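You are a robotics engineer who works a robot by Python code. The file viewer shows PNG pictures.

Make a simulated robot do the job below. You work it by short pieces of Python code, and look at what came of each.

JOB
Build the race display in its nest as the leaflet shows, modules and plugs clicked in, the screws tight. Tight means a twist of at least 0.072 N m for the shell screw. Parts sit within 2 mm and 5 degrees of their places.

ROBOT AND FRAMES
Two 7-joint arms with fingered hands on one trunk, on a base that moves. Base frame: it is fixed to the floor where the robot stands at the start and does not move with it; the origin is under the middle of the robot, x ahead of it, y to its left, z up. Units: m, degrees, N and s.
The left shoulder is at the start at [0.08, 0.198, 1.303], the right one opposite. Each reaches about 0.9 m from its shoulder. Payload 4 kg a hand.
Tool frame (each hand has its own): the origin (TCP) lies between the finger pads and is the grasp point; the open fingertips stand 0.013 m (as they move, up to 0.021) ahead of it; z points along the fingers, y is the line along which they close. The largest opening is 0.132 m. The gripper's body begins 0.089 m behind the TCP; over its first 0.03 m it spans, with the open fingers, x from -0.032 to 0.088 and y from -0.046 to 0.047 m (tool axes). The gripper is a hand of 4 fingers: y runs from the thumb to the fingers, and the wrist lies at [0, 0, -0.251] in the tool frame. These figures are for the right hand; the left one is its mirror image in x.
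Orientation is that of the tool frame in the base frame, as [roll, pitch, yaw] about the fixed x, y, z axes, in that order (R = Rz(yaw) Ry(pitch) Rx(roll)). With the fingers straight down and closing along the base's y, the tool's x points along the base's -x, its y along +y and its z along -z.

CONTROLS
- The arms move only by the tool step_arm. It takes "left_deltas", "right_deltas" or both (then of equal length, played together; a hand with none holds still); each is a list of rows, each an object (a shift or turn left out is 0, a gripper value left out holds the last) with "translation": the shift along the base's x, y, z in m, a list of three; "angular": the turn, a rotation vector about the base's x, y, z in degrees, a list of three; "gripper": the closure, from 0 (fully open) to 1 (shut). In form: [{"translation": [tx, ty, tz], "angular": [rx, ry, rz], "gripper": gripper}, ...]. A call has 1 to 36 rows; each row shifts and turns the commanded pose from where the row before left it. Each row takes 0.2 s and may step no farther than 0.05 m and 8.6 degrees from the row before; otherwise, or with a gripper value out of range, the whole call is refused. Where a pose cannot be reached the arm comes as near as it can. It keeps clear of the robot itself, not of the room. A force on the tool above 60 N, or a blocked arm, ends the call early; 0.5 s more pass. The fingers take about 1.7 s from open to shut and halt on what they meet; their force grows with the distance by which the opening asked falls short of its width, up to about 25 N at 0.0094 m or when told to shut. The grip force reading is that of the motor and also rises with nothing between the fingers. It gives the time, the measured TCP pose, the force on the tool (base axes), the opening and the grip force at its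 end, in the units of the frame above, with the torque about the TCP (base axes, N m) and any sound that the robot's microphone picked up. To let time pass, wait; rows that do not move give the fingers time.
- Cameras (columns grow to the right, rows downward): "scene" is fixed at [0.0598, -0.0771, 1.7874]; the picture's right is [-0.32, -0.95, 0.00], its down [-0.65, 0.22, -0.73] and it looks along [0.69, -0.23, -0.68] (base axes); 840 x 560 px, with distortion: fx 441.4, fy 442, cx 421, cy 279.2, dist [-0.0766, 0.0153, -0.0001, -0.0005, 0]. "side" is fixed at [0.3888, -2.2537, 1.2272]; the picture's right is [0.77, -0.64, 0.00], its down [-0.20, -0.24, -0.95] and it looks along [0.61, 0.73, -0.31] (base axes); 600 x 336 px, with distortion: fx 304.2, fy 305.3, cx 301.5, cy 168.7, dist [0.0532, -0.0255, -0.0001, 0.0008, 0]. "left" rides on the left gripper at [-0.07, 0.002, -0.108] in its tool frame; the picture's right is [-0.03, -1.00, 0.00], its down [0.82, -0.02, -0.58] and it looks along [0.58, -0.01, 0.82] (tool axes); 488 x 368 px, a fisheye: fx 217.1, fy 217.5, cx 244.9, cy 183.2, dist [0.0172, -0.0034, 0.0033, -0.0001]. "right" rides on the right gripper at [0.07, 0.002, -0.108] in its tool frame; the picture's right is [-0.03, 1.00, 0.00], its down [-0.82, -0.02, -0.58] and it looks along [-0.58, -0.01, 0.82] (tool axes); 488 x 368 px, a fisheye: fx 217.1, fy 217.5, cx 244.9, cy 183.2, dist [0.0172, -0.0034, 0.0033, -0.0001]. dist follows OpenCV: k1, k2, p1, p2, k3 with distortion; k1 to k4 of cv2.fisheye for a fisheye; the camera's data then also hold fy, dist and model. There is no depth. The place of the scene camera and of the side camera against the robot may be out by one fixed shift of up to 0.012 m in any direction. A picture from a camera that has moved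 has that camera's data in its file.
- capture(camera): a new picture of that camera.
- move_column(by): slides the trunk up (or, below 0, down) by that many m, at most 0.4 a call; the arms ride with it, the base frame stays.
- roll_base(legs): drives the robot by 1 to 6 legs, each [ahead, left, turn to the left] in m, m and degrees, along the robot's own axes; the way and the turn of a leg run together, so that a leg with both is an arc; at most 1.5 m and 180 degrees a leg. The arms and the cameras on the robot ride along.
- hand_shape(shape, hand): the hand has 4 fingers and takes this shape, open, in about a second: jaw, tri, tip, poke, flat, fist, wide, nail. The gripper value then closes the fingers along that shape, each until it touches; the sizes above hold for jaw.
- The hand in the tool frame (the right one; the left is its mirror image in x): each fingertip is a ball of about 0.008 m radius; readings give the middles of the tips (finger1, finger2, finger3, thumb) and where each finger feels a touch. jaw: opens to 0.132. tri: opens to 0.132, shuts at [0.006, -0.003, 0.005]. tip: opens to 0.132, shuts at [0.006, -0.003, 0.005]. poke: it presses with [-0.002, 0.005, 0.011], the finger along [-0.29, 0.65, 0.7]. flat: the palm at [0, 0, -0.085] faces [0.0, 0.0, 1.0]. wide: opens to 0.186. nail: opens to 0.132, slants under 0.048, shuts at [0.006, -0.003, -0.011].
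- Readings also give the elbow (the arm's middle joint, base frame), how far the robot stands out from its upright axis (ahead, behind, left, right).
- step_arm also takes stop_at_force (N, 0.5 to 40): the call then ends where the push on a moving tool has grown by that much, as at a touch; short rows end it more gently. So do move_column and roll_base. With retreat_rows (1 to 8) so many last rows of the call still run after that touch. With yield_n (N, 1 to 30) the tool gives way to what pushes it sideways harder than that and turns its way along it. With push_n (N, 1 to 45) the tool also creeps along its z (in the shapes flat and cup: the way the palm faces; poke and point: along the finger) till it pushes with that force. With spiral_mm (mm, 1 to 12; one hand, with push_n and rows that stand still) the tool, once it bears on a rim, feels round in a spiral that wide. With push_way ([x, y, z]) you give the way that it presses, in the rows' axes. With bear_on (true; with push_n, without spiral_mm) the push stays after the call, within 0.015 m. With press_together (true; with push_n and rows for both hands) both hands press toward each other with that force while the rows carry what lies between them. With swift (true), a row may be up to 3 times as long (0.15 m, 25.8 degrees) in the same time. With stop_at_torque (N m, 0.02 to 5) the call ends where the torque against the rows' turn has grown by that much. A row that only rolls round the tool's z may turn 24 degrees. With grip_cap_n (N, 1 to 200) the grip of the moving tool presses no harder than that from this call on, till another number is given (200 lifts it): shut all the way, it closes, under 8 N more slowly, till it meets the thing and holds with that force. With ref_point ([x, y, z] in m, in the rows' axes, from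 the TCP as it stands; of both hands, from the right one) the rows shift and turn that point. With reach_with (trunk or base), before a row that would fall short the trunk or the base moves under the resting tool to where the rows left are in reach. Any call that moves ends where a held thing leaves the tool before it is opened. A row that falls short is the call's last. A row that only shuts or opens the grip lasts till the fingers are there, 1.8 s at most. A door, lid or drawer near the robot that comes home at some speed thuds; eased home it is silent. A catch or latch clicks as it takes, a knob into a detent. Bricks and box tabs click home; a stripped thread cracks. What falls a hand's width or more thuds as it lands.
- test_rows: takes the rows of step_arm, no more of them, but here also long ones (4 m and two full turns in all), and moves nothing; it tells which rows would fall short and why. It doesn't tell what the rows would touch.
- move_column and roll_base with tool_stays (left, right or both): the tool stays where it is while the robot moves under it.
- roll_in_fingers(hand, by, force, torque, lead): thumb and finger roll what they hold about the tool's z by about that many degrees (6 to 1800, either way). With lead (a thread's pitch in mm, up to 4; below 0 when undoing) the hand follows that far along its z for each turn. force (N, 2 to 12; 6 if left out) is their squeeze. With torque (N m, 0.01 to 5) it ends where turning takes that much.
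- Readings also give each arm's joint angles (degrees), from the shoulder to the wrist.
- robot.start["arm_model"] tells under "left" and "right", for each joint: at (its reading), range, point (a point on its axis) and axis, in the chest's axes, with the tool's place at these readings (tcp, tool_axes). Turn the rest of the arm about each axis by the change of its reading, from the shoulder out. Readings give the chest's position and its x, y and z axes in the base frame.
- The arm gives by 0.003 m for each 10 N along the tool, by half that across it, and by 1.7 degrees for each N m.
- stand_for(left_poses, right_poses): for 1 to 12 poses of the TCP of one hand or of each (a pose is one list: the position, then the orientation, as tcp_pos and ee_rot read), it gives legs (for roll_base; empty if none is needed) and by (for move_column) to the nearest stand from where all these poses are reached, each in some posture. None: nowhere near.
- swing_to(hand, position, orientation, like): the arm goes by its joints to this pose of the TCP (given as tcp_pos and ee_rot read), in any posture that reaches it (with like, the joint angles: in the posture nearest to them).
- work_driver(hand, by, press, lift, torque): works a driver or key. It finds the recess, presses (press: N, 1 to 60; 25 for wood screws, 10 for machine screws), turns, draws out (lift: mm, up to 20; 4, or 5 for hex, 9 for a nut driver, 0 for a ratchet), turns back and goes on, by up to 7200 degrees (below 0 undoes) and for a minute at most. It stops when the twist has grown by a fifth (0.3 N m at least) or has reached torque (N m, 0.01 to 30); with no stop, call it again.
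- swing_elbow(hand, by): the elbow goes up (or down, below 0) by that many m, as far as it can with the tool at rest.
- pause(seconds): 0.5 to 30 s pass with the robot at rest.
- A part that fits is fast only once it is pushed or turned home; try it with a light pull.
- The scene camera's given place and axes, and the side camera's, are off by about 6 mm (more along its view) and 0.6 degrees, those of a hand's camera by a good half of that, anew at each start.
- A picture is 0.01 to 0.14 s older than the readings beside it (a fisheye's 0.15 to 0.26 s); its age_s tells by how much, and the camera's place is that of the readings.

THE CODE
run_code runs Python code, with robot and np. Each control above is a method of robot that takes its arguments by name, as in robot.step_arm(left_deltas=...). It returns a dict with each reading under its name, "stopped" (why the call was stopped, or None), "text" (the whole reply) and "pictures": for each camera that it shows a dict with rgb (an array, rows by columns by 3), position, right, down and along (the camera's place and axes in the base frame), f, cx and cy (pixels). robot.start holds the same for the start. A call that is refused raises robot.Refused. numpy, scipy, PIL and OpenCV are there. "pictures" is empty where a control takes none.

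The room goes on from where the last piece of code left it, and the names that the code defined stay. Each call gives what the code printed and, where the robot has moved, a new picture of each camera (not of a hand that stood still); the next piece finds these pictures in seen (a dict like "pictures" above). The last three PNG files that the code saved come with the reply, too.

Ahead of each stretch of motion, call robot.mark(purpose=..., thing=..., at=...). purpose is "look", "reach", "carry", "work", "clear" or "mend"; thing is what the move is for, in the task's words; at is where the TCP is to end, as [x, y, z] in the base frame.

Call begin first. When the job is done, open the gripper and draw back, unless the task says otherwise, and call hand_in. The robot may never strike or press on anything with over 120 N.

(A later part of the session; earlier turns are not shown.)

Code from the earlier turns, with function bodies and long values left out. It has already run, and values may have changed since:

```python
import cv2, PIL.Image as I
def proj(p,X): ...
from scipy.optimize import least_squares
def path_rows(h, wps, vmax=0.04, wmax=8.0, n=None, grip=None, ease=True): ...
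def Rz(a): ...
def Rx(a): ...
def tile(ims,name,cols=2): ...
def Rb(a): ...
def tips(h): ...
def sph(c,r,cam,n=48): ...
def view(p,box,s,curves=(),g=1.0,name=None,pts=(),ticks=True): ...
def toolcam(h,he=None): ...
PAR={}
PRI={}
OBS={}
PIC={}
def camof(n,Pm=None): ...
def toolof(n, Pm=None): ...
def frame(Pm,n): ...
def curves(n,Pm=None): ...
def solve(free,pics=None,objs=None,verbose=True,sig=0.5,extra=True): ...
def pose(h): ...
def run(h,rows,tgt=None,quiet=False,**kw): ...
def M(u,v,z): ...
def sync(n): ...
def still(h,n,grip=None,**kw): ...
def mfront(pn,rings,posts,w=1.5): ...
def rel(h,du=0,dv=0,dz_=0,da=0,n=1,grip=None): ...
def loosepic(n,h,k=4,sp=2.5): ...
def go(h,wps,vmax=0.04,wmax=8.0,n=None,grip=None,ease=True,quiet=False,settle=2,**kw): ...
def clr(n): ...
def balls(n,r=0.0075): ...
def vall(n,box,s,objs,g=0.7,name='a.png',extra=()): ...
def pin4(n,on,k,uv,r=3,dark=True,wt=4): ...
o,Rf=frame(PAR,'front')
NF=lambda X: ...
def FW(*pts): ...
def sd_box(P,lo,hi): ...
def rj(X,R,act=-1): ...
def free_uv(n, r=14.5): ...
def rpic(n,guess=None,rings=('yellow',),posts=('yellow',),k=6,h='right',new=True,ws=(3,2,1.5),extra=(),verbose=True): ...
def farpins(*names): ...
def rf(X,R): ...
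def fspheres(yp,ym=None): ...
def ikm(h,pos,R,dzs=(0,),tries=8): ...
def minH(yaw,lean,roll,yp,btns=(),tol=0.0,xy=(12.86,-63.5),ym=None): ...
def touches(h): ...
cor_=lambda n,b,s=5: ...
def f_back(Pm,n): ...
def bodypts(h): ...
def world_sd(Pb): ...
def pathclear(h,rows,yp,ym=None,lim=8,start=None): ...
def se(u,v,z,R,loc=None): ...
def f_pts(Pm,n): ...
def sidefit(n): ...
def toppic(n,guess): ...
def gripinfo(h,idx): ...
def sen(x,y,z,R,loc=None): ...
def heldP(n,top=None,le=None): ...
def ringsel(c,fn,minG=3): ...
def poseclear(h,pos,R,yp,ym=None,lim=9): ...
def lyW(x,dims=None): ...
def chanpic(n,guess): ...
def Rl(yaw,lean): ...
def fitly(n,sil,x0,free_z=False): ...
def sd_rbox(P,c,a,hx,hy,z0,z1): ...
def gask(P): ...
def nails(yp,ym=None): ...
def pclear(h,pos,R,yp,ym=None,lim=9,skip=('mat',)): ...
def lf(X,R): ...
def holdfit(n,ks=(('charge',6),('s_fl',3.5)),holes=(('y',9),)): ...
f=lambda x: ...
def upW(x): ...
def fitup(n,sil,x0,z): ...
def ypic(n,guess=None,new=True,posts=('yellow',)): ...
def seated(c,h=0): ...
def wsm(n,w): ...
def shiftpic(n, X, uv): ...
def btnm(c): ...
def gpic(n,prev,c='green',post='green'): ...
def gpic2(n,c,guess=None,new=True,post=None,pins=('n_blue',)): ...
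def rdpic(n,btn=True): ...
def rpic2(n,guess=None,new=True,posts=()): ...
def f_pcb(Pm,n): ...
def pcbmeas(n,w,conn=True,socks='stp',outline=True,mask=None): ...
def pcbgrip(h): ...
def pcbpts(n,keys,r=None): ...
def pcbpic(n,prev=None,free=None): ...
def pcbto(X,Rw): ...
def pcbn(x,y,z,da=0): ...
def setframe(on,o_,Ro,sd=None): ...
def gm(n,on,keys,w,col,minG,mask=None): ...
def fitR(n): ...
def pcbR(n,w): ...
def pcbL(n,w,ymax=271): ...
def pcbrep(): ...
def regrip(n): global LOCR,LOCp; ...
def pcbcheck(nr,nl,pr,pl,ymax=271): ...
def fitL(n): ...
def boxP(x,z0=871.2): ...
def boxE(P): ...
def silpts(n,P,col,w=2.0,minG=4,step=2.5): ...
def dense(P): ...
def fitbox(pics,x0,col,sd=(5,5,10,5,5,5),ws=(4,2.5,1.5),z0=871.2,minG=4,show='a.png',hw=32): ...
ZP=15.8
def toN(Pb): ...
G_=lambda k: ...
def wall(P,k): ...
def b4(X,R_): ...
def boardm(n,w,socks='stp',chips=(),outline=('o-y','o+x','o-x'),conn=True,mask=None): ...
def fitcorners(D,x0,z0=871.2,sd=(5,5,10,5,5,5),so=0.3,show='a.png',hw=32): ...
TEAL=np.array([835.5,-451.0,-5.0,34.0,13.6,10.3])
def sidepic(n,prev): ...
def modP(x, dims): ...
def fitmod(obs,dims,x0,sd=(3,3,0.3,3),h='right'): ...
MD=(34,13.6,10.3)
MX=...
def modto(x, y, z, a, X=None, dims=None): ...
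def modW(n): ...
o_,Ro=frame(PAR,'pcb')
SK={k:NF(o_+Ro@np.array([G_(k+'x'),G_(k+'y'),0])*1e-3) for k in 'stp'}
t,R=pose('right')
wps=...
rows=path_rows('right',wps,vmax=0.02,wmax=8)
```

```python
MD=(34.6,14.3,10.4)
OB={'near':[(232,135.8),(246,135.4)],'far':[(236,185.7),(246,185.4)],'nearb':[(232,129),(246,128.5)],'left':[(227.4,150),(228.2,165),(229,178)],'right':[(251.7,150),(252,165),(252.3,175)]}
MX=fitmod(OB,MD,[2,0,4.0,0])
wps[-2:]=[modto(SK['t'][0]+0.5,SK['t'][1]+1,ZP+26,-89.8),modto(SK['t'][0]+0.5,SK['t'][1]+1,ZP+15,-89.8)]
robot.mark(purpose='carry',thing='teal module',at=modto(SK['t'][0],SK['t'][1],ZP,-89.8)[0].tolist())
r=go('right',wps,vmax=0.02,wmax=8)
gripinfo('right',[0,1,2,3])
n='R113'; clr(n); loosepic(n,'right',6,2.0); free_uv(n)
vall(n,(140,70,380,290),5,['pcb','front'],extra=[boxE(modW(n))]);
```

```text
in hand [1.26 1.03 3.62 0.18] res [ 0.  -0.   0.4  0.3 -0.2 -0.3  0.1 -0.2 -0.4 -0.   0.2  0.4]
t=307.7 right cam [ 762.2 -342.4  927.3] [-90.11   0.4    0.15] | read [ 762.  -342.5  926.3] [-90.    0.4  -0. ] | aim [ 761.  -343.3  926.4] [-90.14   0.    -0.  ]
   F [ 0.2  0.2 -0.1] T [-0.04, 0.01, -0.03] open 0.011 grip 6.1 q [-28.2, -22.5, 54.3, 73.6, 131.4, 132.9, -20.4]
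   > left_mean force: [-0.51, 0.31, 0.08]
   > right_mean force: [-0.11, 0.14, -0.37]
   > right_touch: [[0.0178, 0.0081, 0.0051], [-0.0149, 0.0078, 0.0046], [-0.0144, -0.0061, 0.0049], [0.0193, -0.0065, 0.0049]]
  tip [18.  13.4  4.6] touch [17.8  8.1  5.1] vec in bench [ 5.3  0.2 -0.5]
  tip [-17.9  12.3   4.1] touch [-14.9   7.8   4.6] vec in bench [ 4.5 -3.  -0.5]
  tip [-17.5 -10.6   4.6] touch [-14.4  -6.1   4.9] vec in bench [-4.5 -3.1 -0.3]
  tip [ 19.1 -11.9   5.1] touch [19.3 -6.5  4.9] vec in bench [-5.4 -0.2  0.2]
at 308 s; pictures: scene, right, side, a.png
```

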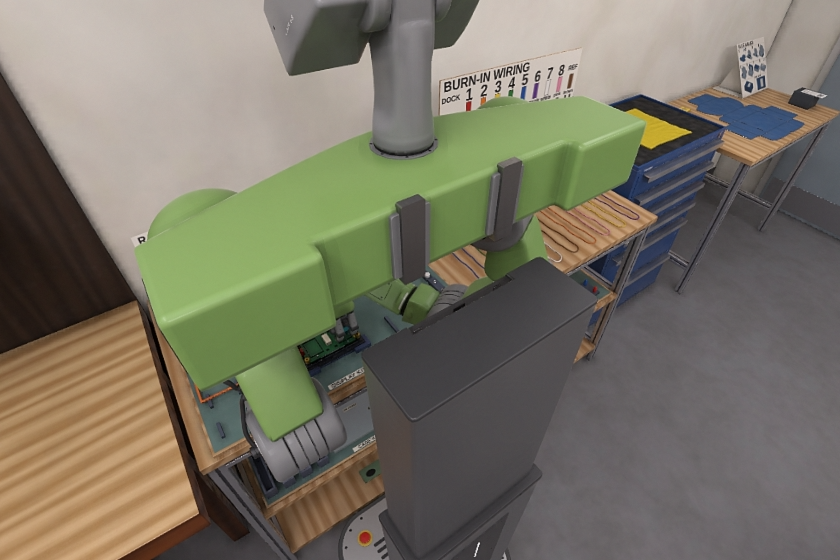

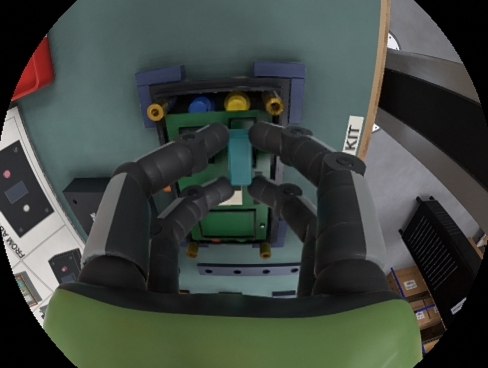

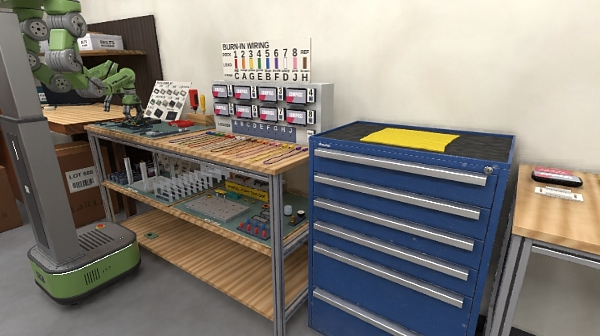

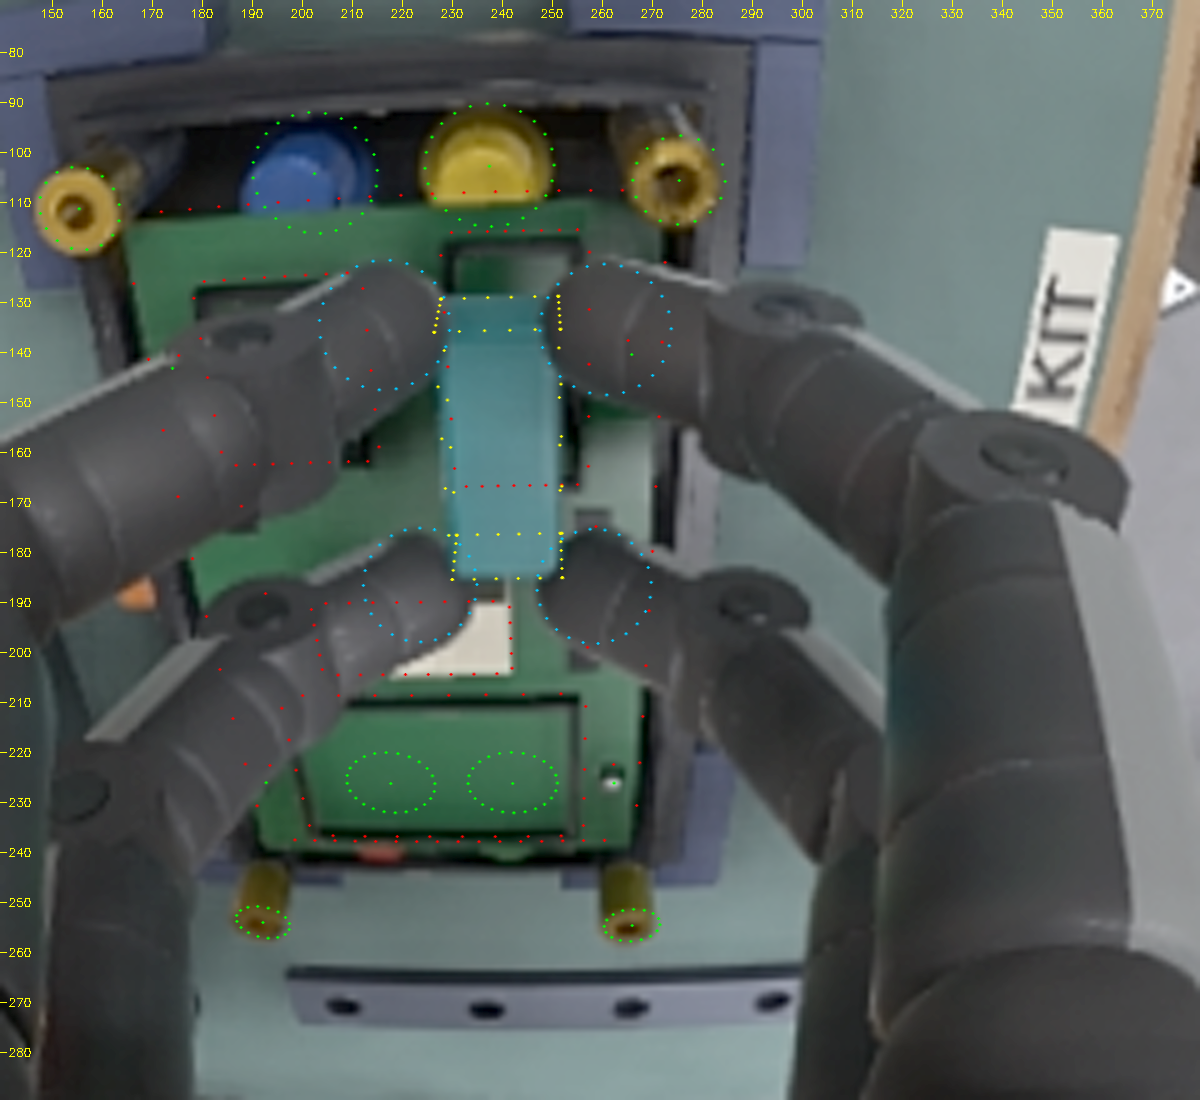

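```python
def nestR(n,posts=('yellow','blue','green','red'),socks='stp',outline=('o-y','o+x','o-x','o+y'),freepcb=False,others=(),ws=(3,2,1.5),pins=(),conn=True):
    for w in ws:
        mfront(n,[],list(posts),w)
        for c in posts:
            uv=proj(camof(n),curves('front')['pc_'+c])[0]
            if uv[1]<200 and not PIC[n]['fm'][int(uv[1]),int(uv[0])]: pin4(n,'front','pc_'+c,uv,3.5,True,2)
        if pins and w<3: farpins(*pins)(n,w)
        boardm(n,w,socks,outline=outline,conn=conn)
        solve(['pic.'+n]+(['pcb','pg_']+['pic.'+x for x in others] if freepcb else []),[n]+list(others),None,w==ws[-1],extra=False)
    sync(n)
def modrep(n,k):
    P=NF(modW(n)); b=P[::2]; c=b.mean(0); d=(b[0]+b[1]-b[2]-b[3]); s=SK[k]
    print('module bottom centre',np.round(c,2),'offset to socket',np.round(c-s,2),'long axis',np.round(np.degrees(np.arctan2(d[1],d[0])),2),'bottom z',np.round(b[:,2]-ZP,1)); return c-s
for k in [k for k in PAR if k.startswith('pg_.')]: PRI[k]=(PAR[k],0.35)
for k in [k for k in OBS if k[1]=='pcb' and k[0]!='R109']: del OBS[k]
nestR('R113',pins=('n_green',),freepcb=True,others=())
pcbrep(); o_,Ro=frame(PAR,'pcb'); SK={k:NF(o_+Ro@np.array([G_(k+'x'),G_(k+'y'),0])*1e-3) for k in 'stp'}; print(SK)
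modrep('R113','t')
vall('R113',(170,95,300,245),7,['pcb','front'],extra=[boxE(modW('R113'))]);
```

```text
pg_ W=74.37(0.31) L=127.48(0.32) hx=32.38(0.35) hy=42.00(0.35) cx=-0.17(0.27) cy=0.13(0.30) ch=13.22(0.32) cW=29.85(0.33) cL=14.13(0.33) sh=2.85(0.30) kh=1.65(0.35) sx=-0.06(0.27) sy=40.10(0.30) sW=53.31(0.31) sL=37.66(0.32) tx=-17.03(0.30) ty=-39.80(0.25) tW=19.57(0.33) tL=39.23(0.32) px=15.61(0.32) py=-39.59(0.26) pW=23.88(0.34) pL=29.46(0.31) k0x=-28.10(0.35) k0y=-11.87(0.35) k1x=-27.07(0.35) k1y=12.13(0.35) k2x=26.48(0.35) k2y=-16.85(0.35) k3x=25.38(0.35) k3y=0.08(0.35)
pcb u=776.67(0.24) v=-305.50(0.25) z=897.45(0.33) a=-0.41(0.21) rx=0.02(0.14) ry=-0.02(0.15)
pic.R113 0=-0.32(0.33) 1=-0.61(0.28) 2=0.33(0.41) 3=-0.03(0.11) 4=0.02(0.11) 5=-0.04(0.10)
med|r| 0.3 bad: [(('R113', 'front', 'pc_yellow'), 1.5), (('R113', 'front', 'pc_blue'), -0.6), (('R113', 'pcb', 'o+y'), -1.2), (('R113', 'pcb', 't+x'), 0.6), (('R113', 'pcb', 't+y'), -0.8), (('R113', 'pcb', 'p-x'), 1.1)]
PCB in nest [ 0.1  0.2 15.9] rot [ 0.02 -0.02  0.11]
{'h11': [32.4, 42.3, 15.9], 'h1-1': [32.6, -41.7, 15.9], 'h-11': [-32.4, 42.2, 15.9], 'h-1-1': [-32.2, -41.8, 15.9]}
{'s': array([-0. , 40.3, 15.9]), 't': array([-16.8, -39.6,  15.9]), 'p': array([ 15.8, -39.3,  15.9])}
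module bottom centre [-15.5 -38.5  32. ] offset to socket [ 1.3  1.1 16.1] long axis -89.83 bottom z [16.1 16.1 16.3 16.3]
at 308 s; pictures: a.png
```

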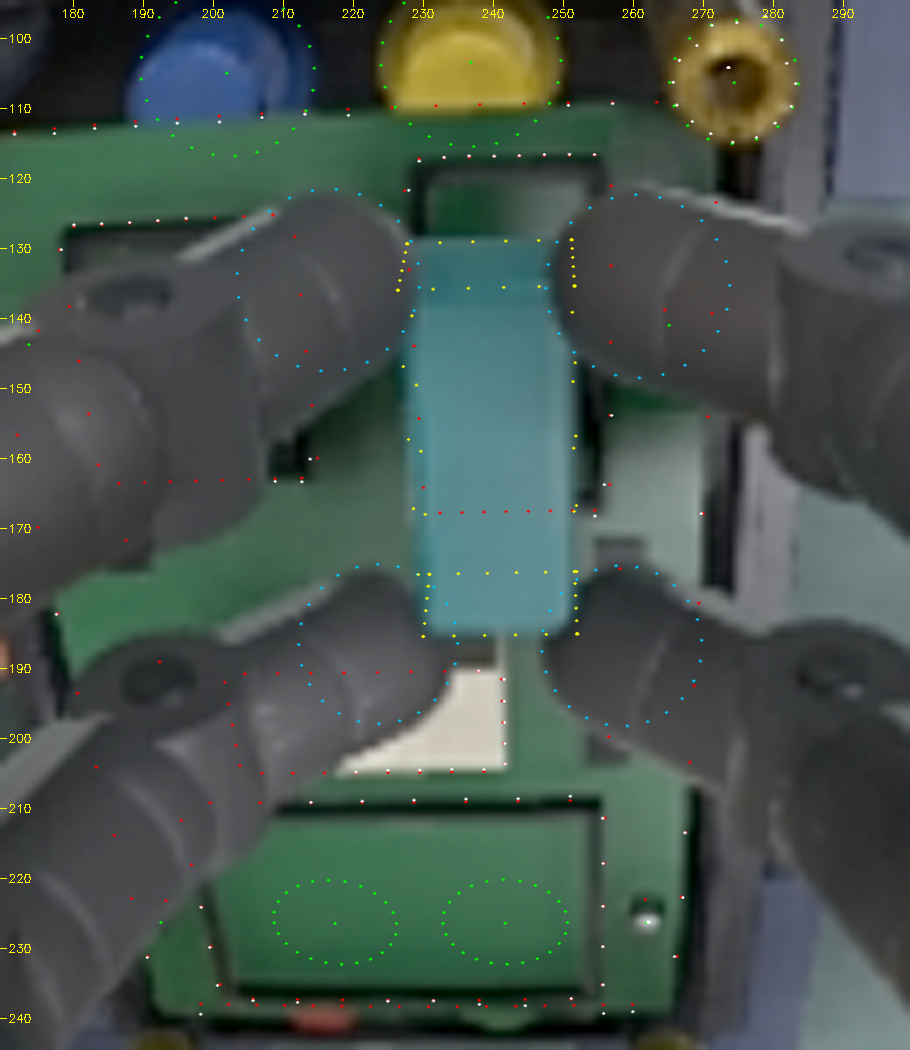

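```python
MX[1]-=0.25; MX[3]=0.4
def modpic(n,prev,k,posts=('yellow','blue','green','red'),**kw):
    clr(n); loosepic(n,'right',6,2.0); free_uv(n); o1=(toolof(prev)[0]-PIC[prev]['tcp'])*1000
    for i in range(3): PAR[f'pic.{n}.{i}']=o1[i]*0.7
    q=camof(n); H=cv2.convexHull(proj(q,dense(modW(n))).astype(np.float32)).astype(np.int32); m=np.zeros((368,488),np.uint8); cv2.fillConvexPoly(m,H,1); PIC[n]['fm']|=cv2.dilate(m,np.ones((5,5),np.uint8))>0
    nestR(n,posts=posts,**kw); return modrep(n,k)
r=go('right',[modto(SK['t'][0]+0.4,SK['t'][1]+0.3,ZP+12,-89.9),modto(SK['t'][0]+0.3,SK['t'][1]+0.3,ZP+5.2,-89.9)],vmax=0.004,wmax=1,stop_at_force=2.5)
modpic('R114','R113','t',pins=('n_green',))
vall('R114',(195,105,290,205),10,['pcb'],extra=[boxE(modW('R114'))]);
```

```text
t=309.1 right cam [ 760.  -342.4  915.5] [-90.08  -0.33   0.06] | read [ 758.1 -343.1  914.4] [-90.   -0.3   0. ] | aim [ 760.5 -343.6  916.6] [-90.02   0.     0.  ]
   F [0.8 0.2 0. ] T [-0.01, 0.0, -0.01] open 0.011 grip 5.1 q [-28.8, -22.1, 52.4, 73.6, 132.1, 130.9, -18.6]
   > left_mean force: [-0.05, 0.11, 0.12]
   > right_mean force: [-0.37, -0.05, -0.1]
   > right_touch: [[0.0183, 0.0074, 0.0046], [-0.0157, 0.0085, 0.0037], [-0.0155, -0.0056, 0.0054], [0.0192, -0.0059, 0.0053]]
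pic.R114 0=0.49(0.31) 1=-0.46(0.24) 2=1.33(0.36) 3=-0.01(0.10) 4=-0.01(0.11) 5=-0.09(0.08)
med|r| 0.37 bad: [(('R114', 'front', 'p_yellow'), 0.7), (('R114', 'front', 'p_red'), 0.7), (('R114', 'front', 'pc_yellow'), 1.9), (('R114', 'front', 'pc_blue'), -0.7), (('R114', 'pcb', 'o+y'), -1.1), (('R114', 'pcb', 's-y'), -0.7), (('R114', 'pcb', 'p-x'), 0.9)]
module bottom centre [-16.55 -38.8   21.22] offset to socket [0.25 0.8  5.33] long axis -90.0 bottom z [5.5 5.6 5.3 5.3]
at 309 s; pictures: scene, right, side, a.png
```

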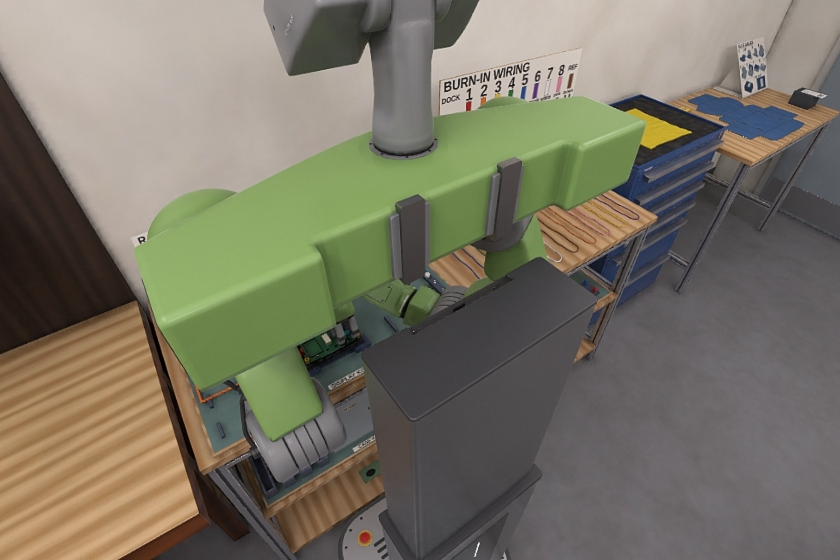

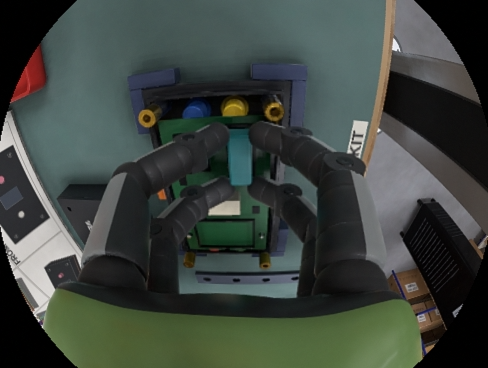

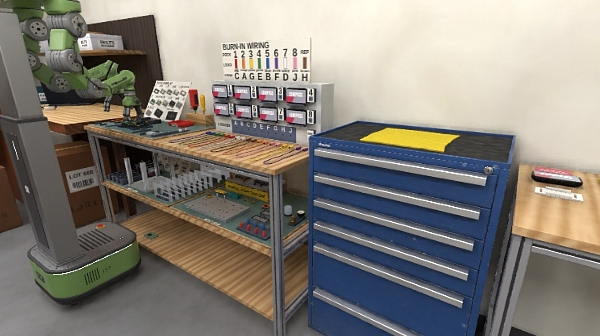

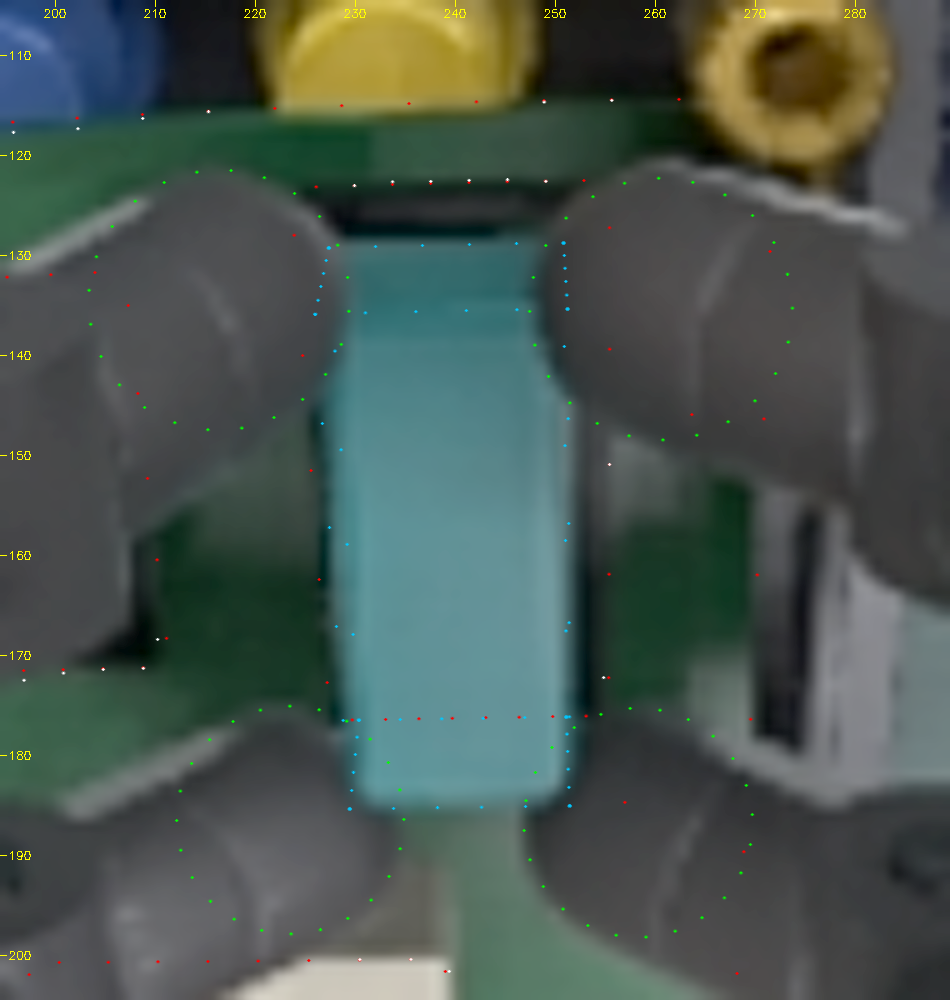

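```python
r=run('right',rel('right',-0.2,-0.3,-1.0)+rel('right',0,0,-5.0,n=6)+rel('right',n=2),stop_at_force=3.0)
modpic('R115','R114','t',pins=('n_green',))
vall('R115',(195,105,290,205),10,['pcb'],extra=[boxE(modW('R115'))]);
```

```text
t=311.0 right cam [ 759.7 -343.6  911.5] [-90.13  -0.25   0.18] | read [ 759.9 -343.6  911.5] [-90.   -0.3   0. ]
   F [ 1.1 -0.4  1.5] T [0.0, -0.02, 0.0] open 0.0106 grip 5.4 q [-28.6, -22.1, 51.8, 73.8, 132.7, 130.0, -18.2]
   > right_touch: [[0.0195, 0.0079, 0.0041], [-0.0153, 0.0083, 0.005], [-0.0151, -0.0056, 0.0063], [0.0178, -0.0062, 0.0048]]
   > stopped in row 7 (right hand): the force on the tool changed by as much as was asked; the commanded pose now lies on the row's line, as far along as the tool got
pic.R115 0=-0.14(0.31) 1=0.72(0.25) 2=0.76(0.38) 3=-0.02(0.11) 4=-0.00(0.11) 5=-0.05(0.09)
med|r| 0.53 bad: [(('R115', 'front', 'p_yellow'), 1.1), (('R115', 'front', 'pc_yellow'), 1.5), (('R115', 'front', 'pc_blue'), -1.7), (('R115', 'pcb', 'o+y'), -0.9), (('R115', 'pcb', 'c+y'), 1.0), (('R115', 'pcb', 'c-x'), -0.7), (('R115', 'pcb', 'p-x'), 0.8), (('R115', 'pcb', 't+x'), 0.8), (('R115', 'pcb', 's-y'), -1.1)]
module bottom centre [-17.15 -38.65  16.68] offset to socket [-0.35  0.95  0.78] long axis -90.0 bottom z [0.9 1.  0.8 0.8]
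at 311 s; pictures: scene, right, side, a.png
```

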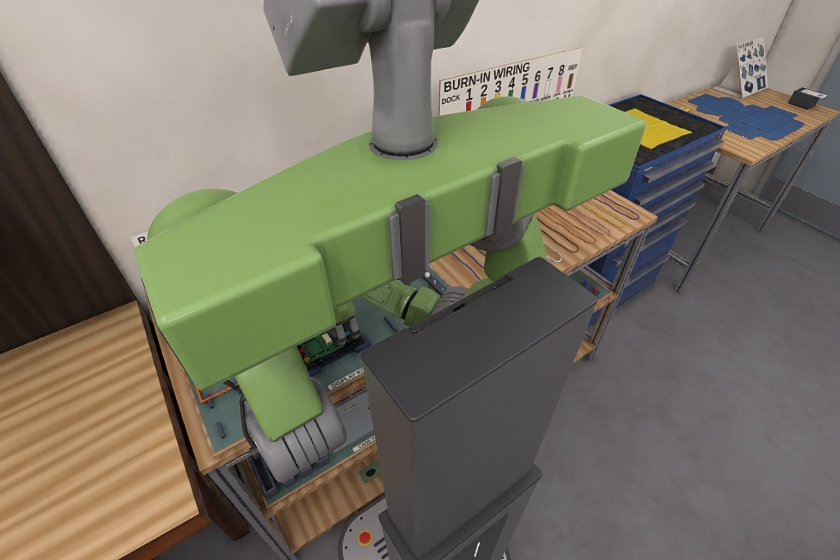

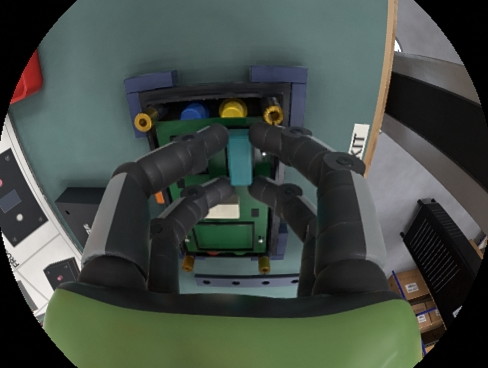

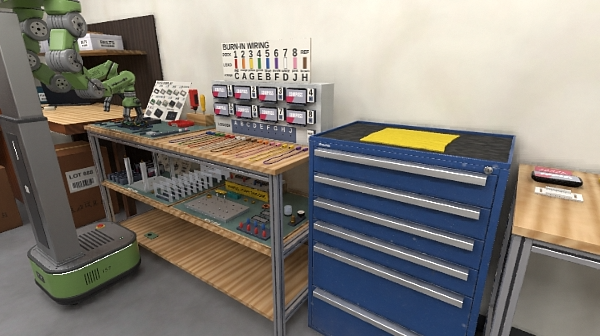

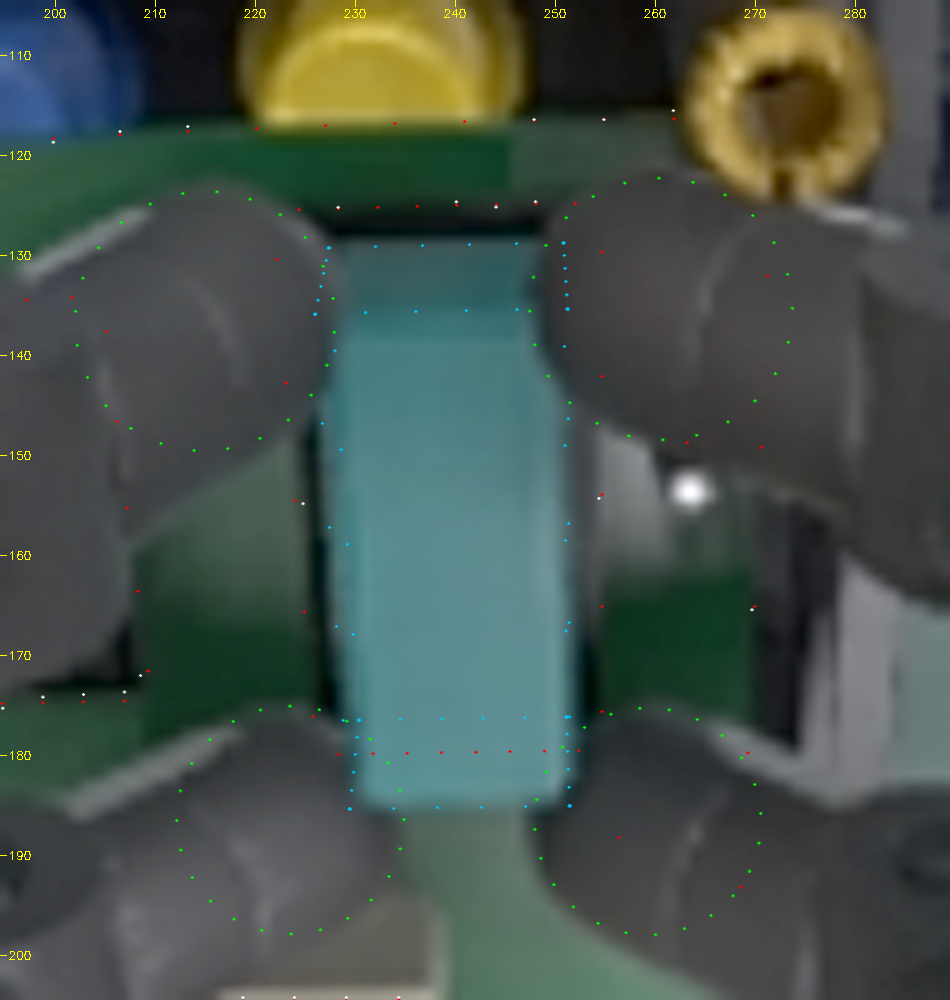

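```python
robot.mark(purpose='work',thing='teal module',at=(pose('right')[0]-[0,0,0.001]).tolist())
r=still('right',5,grip=1.0,grip_cap_n=14,push_n=10)
print(r['text'][-600:])
gripinfo('right',[0,1,2,3])
modpic('R116','R115','t',pins=('n_green',))
vall('R116',(195,105,290,205),10,['pcb'],extra=[boxE(modW('R116'))]);
```

```text
t=312.2 right cam [ 759.8 -344.3  911.4] [-90.28  -0.04   0.26] | read [ 759.  -341.8  910.1] [-90.1  -0.1   0.3]
   F [ 0.7 -0.3  9.9] T [0.13, -0.01, -0.01] open 0.0106 grip 13.9 q [-28.5, -22.0, 51.3, 74.0, 133.3, 129.3, -17.8]
   > left_mean force: [-0.11, 0.12, 0.09]
   > right_mean force: [0.13, -0.71, 8.45]
   > right_touch: [[0.0183, 0.0074, 0.0043], [-0.0145, 0.01, 0.0092], [-0.0158, -0.0077, 0.0089], [0.0182, -0.0061, 0.0039]]
9], [0.0189, -0.011, 0.0043]]
right_touch: [[0.0183, 0.0074, 0.0043], [-0.0145, 0.01, 0.0092], [-0.0158, -0.0077, 0.0089], [0.0182, -0.0061, 0.0039]]
right_joint angles: [-28.5, -22.0, 51.3, 74.0, 133.3, 129.3, -17.8]
right_elbow: [0.6051, -0.3342, 1.1276]
right joints allow a turn about the tool's z of: [200.0, -160.0]
trunk travel left (down, up): [-0.82, 0.02]
robot x, y, heading: [0.4368, -0.2019, 16.2]
stands out: [0.509, 0.275, 0.297, 0.303]
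chest position: [0.4384, -0.2033, 1.4112]
chest axes: [[0.9604, 0.2788, -0.0006], [-0.2788, 0.9604, -0.0004], [0.0005, 0.0005, 1.0]]
stops so far: 2
  tip [17.6 13.1  4. ] touch [18.3  7.4  4.3] vec in bench [ 5.7 -0.7 -0.3]
  tip [-17.7  12.    4.5] touch [-14.5  10.    9.2] vec in bench [ 2.  -3.2 -4.7]
  tip [-18.2  -9.7   3.9] touch [-15.8  -7.7   8.9] vec in bench [-2.  -2.4 -5. ]
  tip [ 18.9 -11.    4.3] touch [18.2 -6.1  3.9] vec in bench [-4.9  0.7  0.4]
pic.R116 0=0.09(0.32) 1=0.93(0.26) 2=0.13(0.39) 3=0.02(0.11) 4=0.01(0.11) 5=-0.03(0.09)
med|r| 0.55 bad: [(('R116', 'front', 'pc_yellow'), 2.2), (('R116', 'front', 'pc_blue'), -1.1), (('R116', 'pcb', 'o-y'), -1.1), (('R116', 'pcb', 'o+y'), -1.0), (('R116', 'pcb', 'c+y'), 1.3), (('R116', 'pcb', 'c-y'), -1.3), (('R116', 'pcb', 'p+y'), 0.8), (('R116', 'pcb', 't+x'), 0.6)]
module bottom centre [-16.8  -39.05  15.95] offset to socket [0.   0.55 0.05] long axis -90.17 bottom z [0.1 0.2 0.1 0.2]
at 312 s; pictures: scene, side, a.png
```

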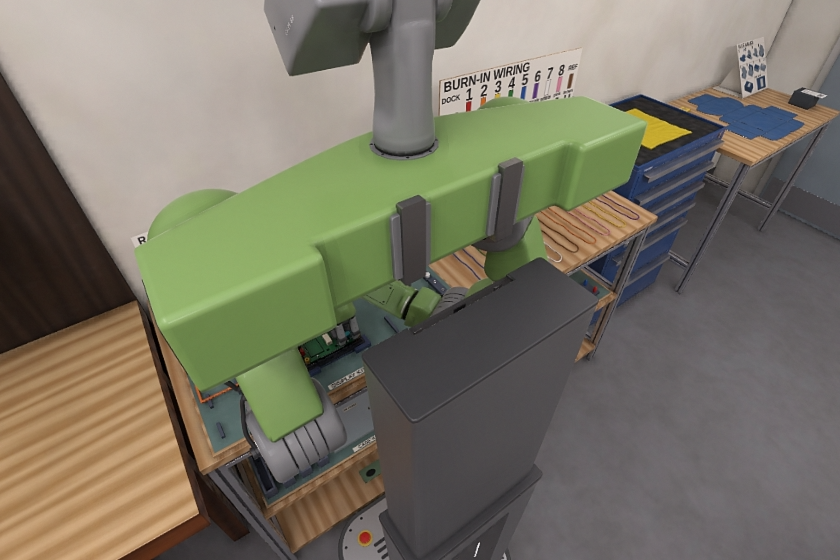

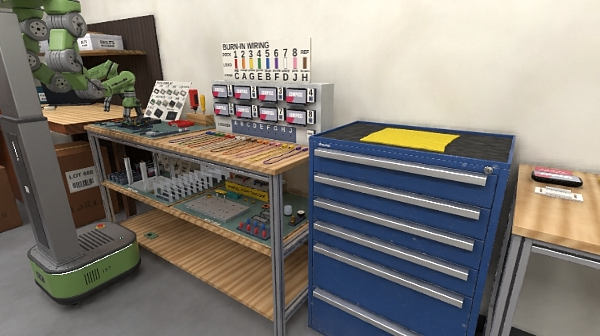

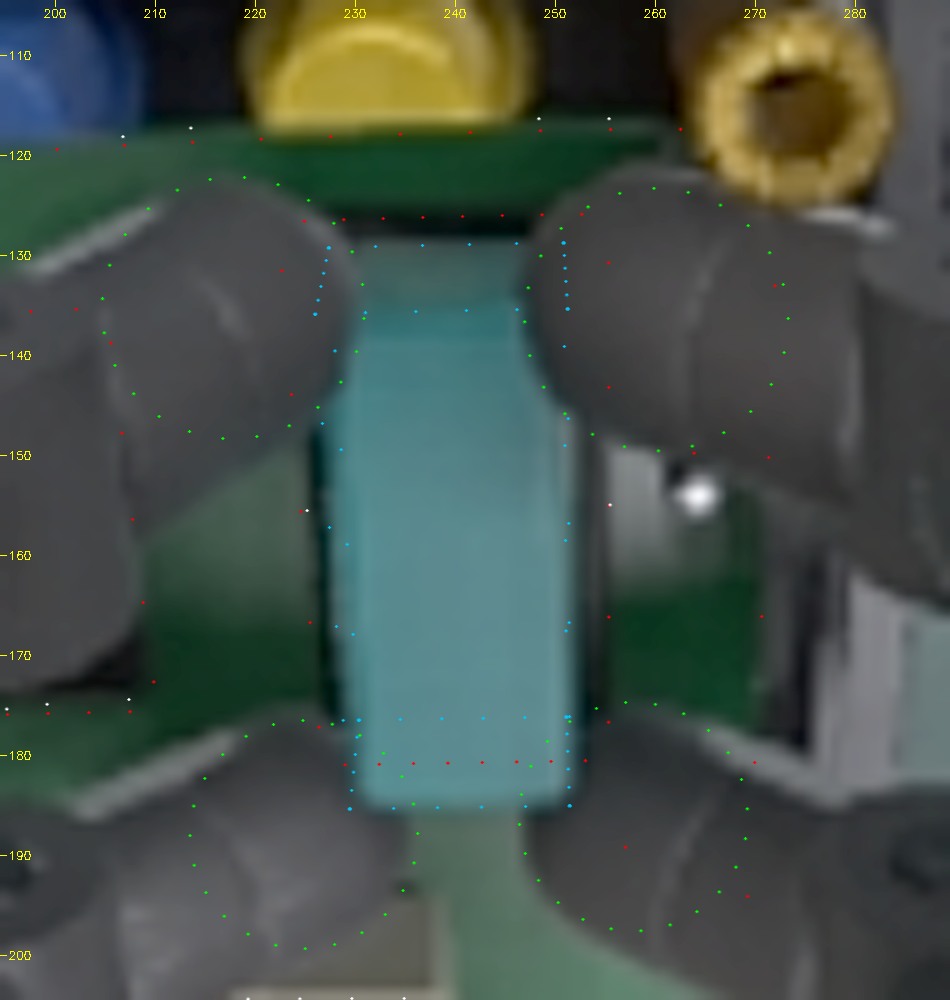

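```python
clr('L44'); loosepic('L44','left',8,2.0); free_uv('L44')
for i in range(3): PAR[f'pic.L44.{i}']=((toolof('L43')[0]-PIC['L44']['tcp'])*1000)[i]
fitL('L44')
t,R=toolof('R116'); bb=np.vstack([sph(t+R@(tp-[0,0,0.001]),0.0077,camof('L44')['position'],24) for tp in tips('right')])
tile([view(camof('L44'),(195,245,255,300),14,[],g=0.7),view(camof('L44'),(195,245,255,300),14,[np.vstack(list(curves('pcb').values())),boxE(modW('R116')),bb],g=0.7)],'a.png',2)
vall('R116',(125,90,300,280),6,['pcb','front'],name='b.png');
```

```text
pic.L44 0=2.25(0.63) 1=-1.33(1.14) 2=1.71(1.06) 3=-0.03(0.12) 4=-0.05(0.12) 5=0.00(0.12)
med|r| 0.15 bad: []
at 312 s; pictures: a.png, b.png
```

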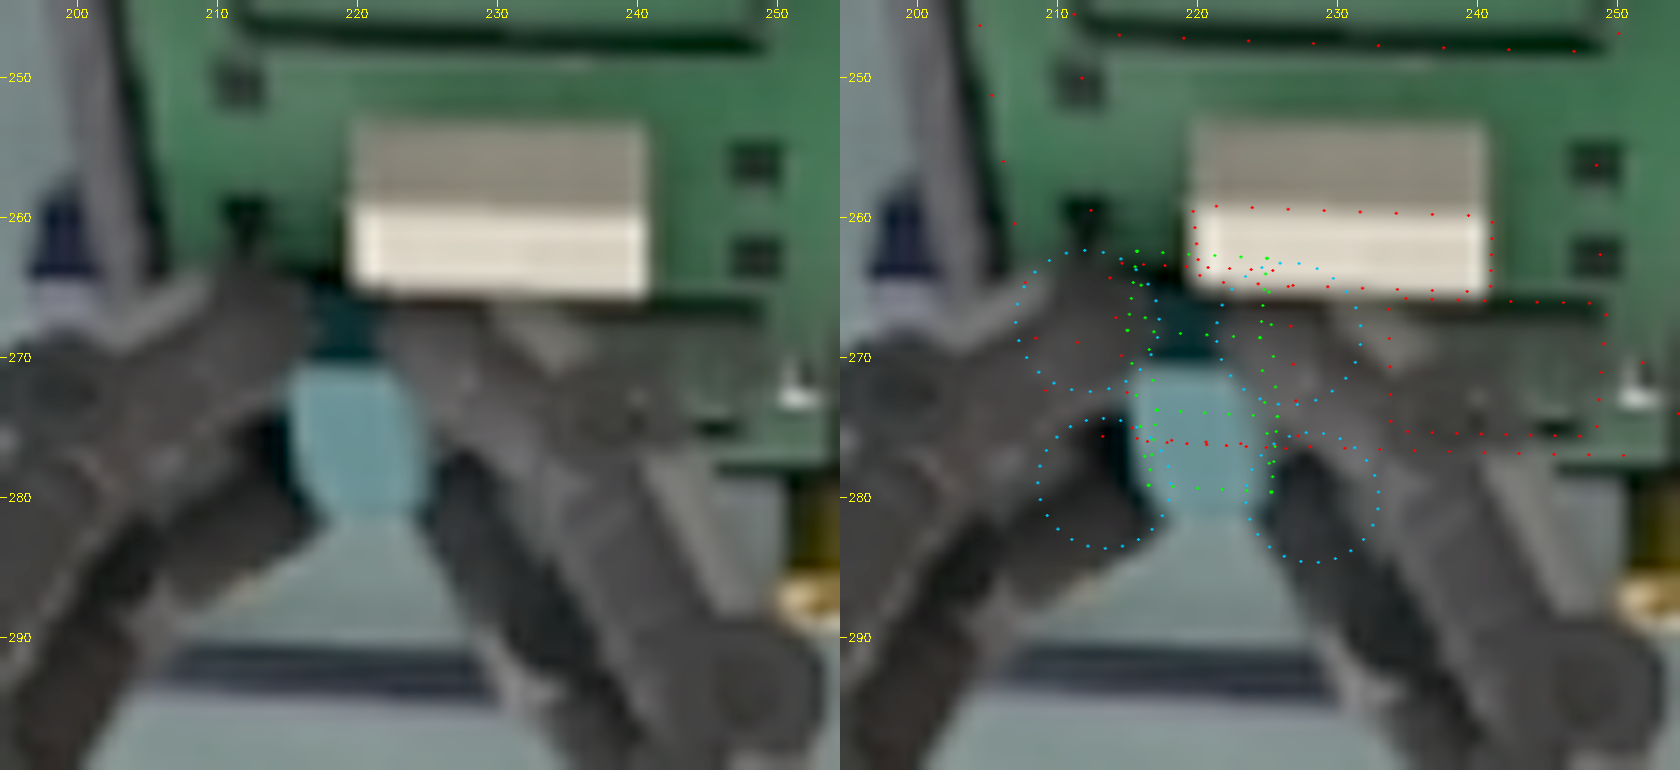

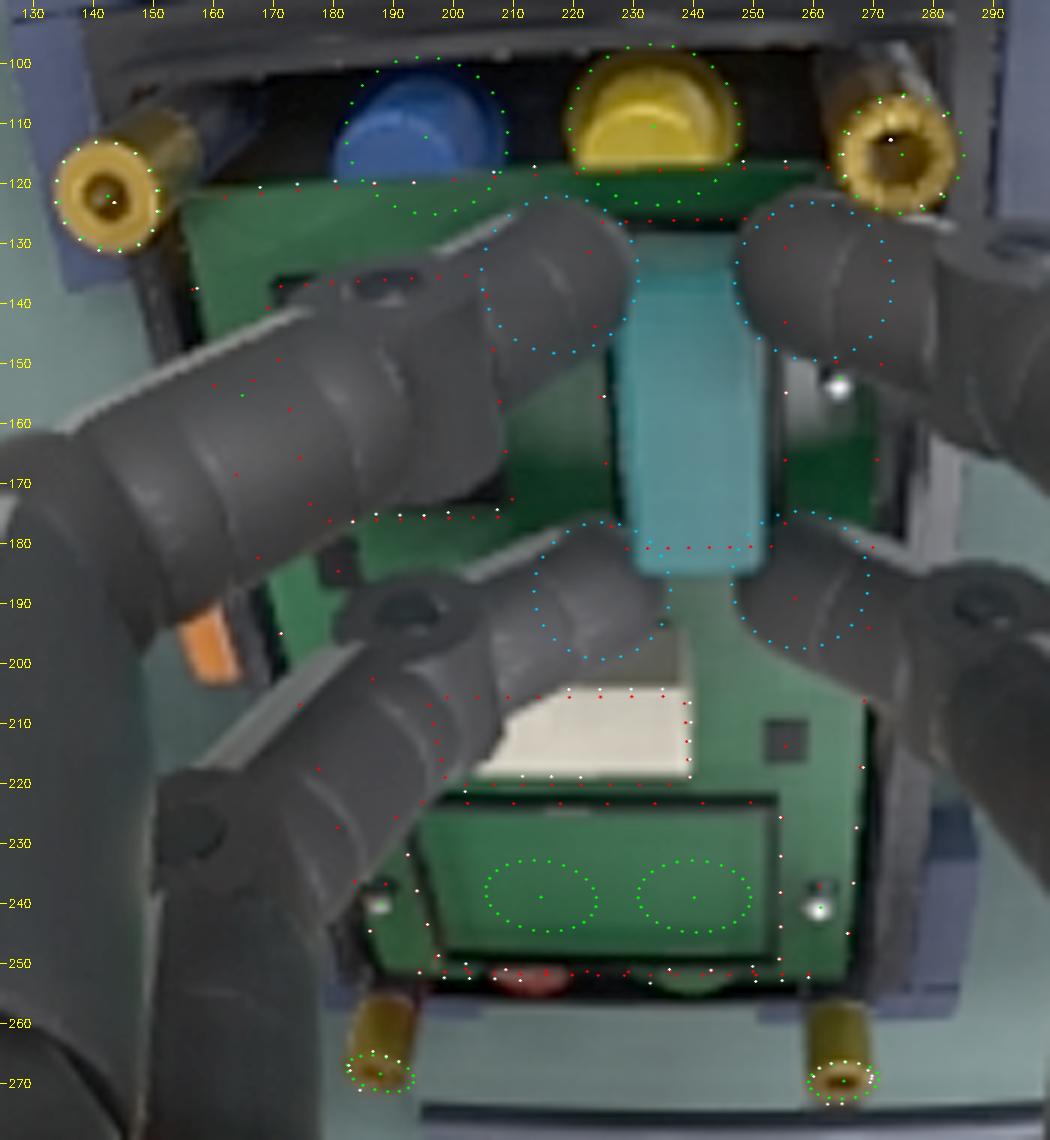

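```python
robot.mark(purpose='carry',thing='teal module',at=(pose('right')[0]+M(0,1.1,0)).tolist())
r=run('right',rel('right',0,0,3.2,grip=1.0)+rel('right',-0.3,1.15,0.3)+rel('right',n=2),grip_cap_n=5)
gripinfo('right',[0,1,2,3])
modpic('R117','R116','t',pins=('n_green',))
tile([view(PIC[n],(215,112,265,192),12,[],g=0.6) for n in ('R114','R116','R117')],'a.png',3)
```

```text
t=313.1 right cam [ 758.9 -344.2  911.6] [-90.1   -0.22   0.03] | read [ 758.7 -342.   910.6] [-90.1  -0.1   0.2]
   F [-0.4  0.3  2.3] T [0.0, 0.0, -0.01] open 0.0114 grip 4.7 q [-28.6, -22.0, 51.6, 73.8, 132.8, 129.9, -18.1]
   > left_mean force: [0.09, 0.14, 0.38]
   > right_mean force: [-0.18, 0.62, 2.27]
   > right_touch: [[0.019, 0.0082, 0.0037], [-0.0154, 0.008, 0.005], [-0.0148, -0.0066, 0.0065], [0.0182, -0.0065, 0.0044]]
  tip [18.1 13.5  3.4] touch [19.   8.2  3.7] vec in bench [ 5.3 -0.9 -0.3]
  tip [-18.4  12.1   5.3] touch [-15.4   8.    5. ] vec in bench [ 4.1 -3.   0.3]
  tip [-17.9 -11.    5.5] touch [-14.8  -6.6   6.5] vec in bench [-4.4 -3.1 -1. ]
  tip [ 17.8 -12.    5.1] touch [18.2 -6.5  4.4] vec in bench [-5.5 -0.4  0.7]
pic.R117 0=0.58(0.32) 1=1.22(0.26) 2=0.17(0.38) 3=0.01(0.11) 4=0.00(0.11) 5=-0.08(0.09)
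med|r| 0.47 bad: [(('R117', 'front', 'p_yellow'), 0.8), (('R117', 'front', 'pc_yellow'), 1.9), (('R117', 'front', 'pc_blue'), -1.2), (('R117', 'pcb', 'o-y'), -1.0), (('R117', 'pcb', 'c+y'), -1.4), (('R117', 'pcb', 'c-x'), -0.7), (('R117', 'pcb', 's+y'), 0.9), (('R117', 'pcb', 't-x'), 0.7), (('R117', 'pcb', 'p-x'), 0.7), (('R117', 'pcb', 'c-y'), -1.0), (('R117', 'pcb', 't+x'), 0.9)]
module bottom centre [-17.05 -39.    16.25] offset to socket [-0.25  0.6   0.35] long axis -90.0 bottom z [0.5 0.5 0.4 0.4]
at 313 s; pictures: scene, side, a.png
```

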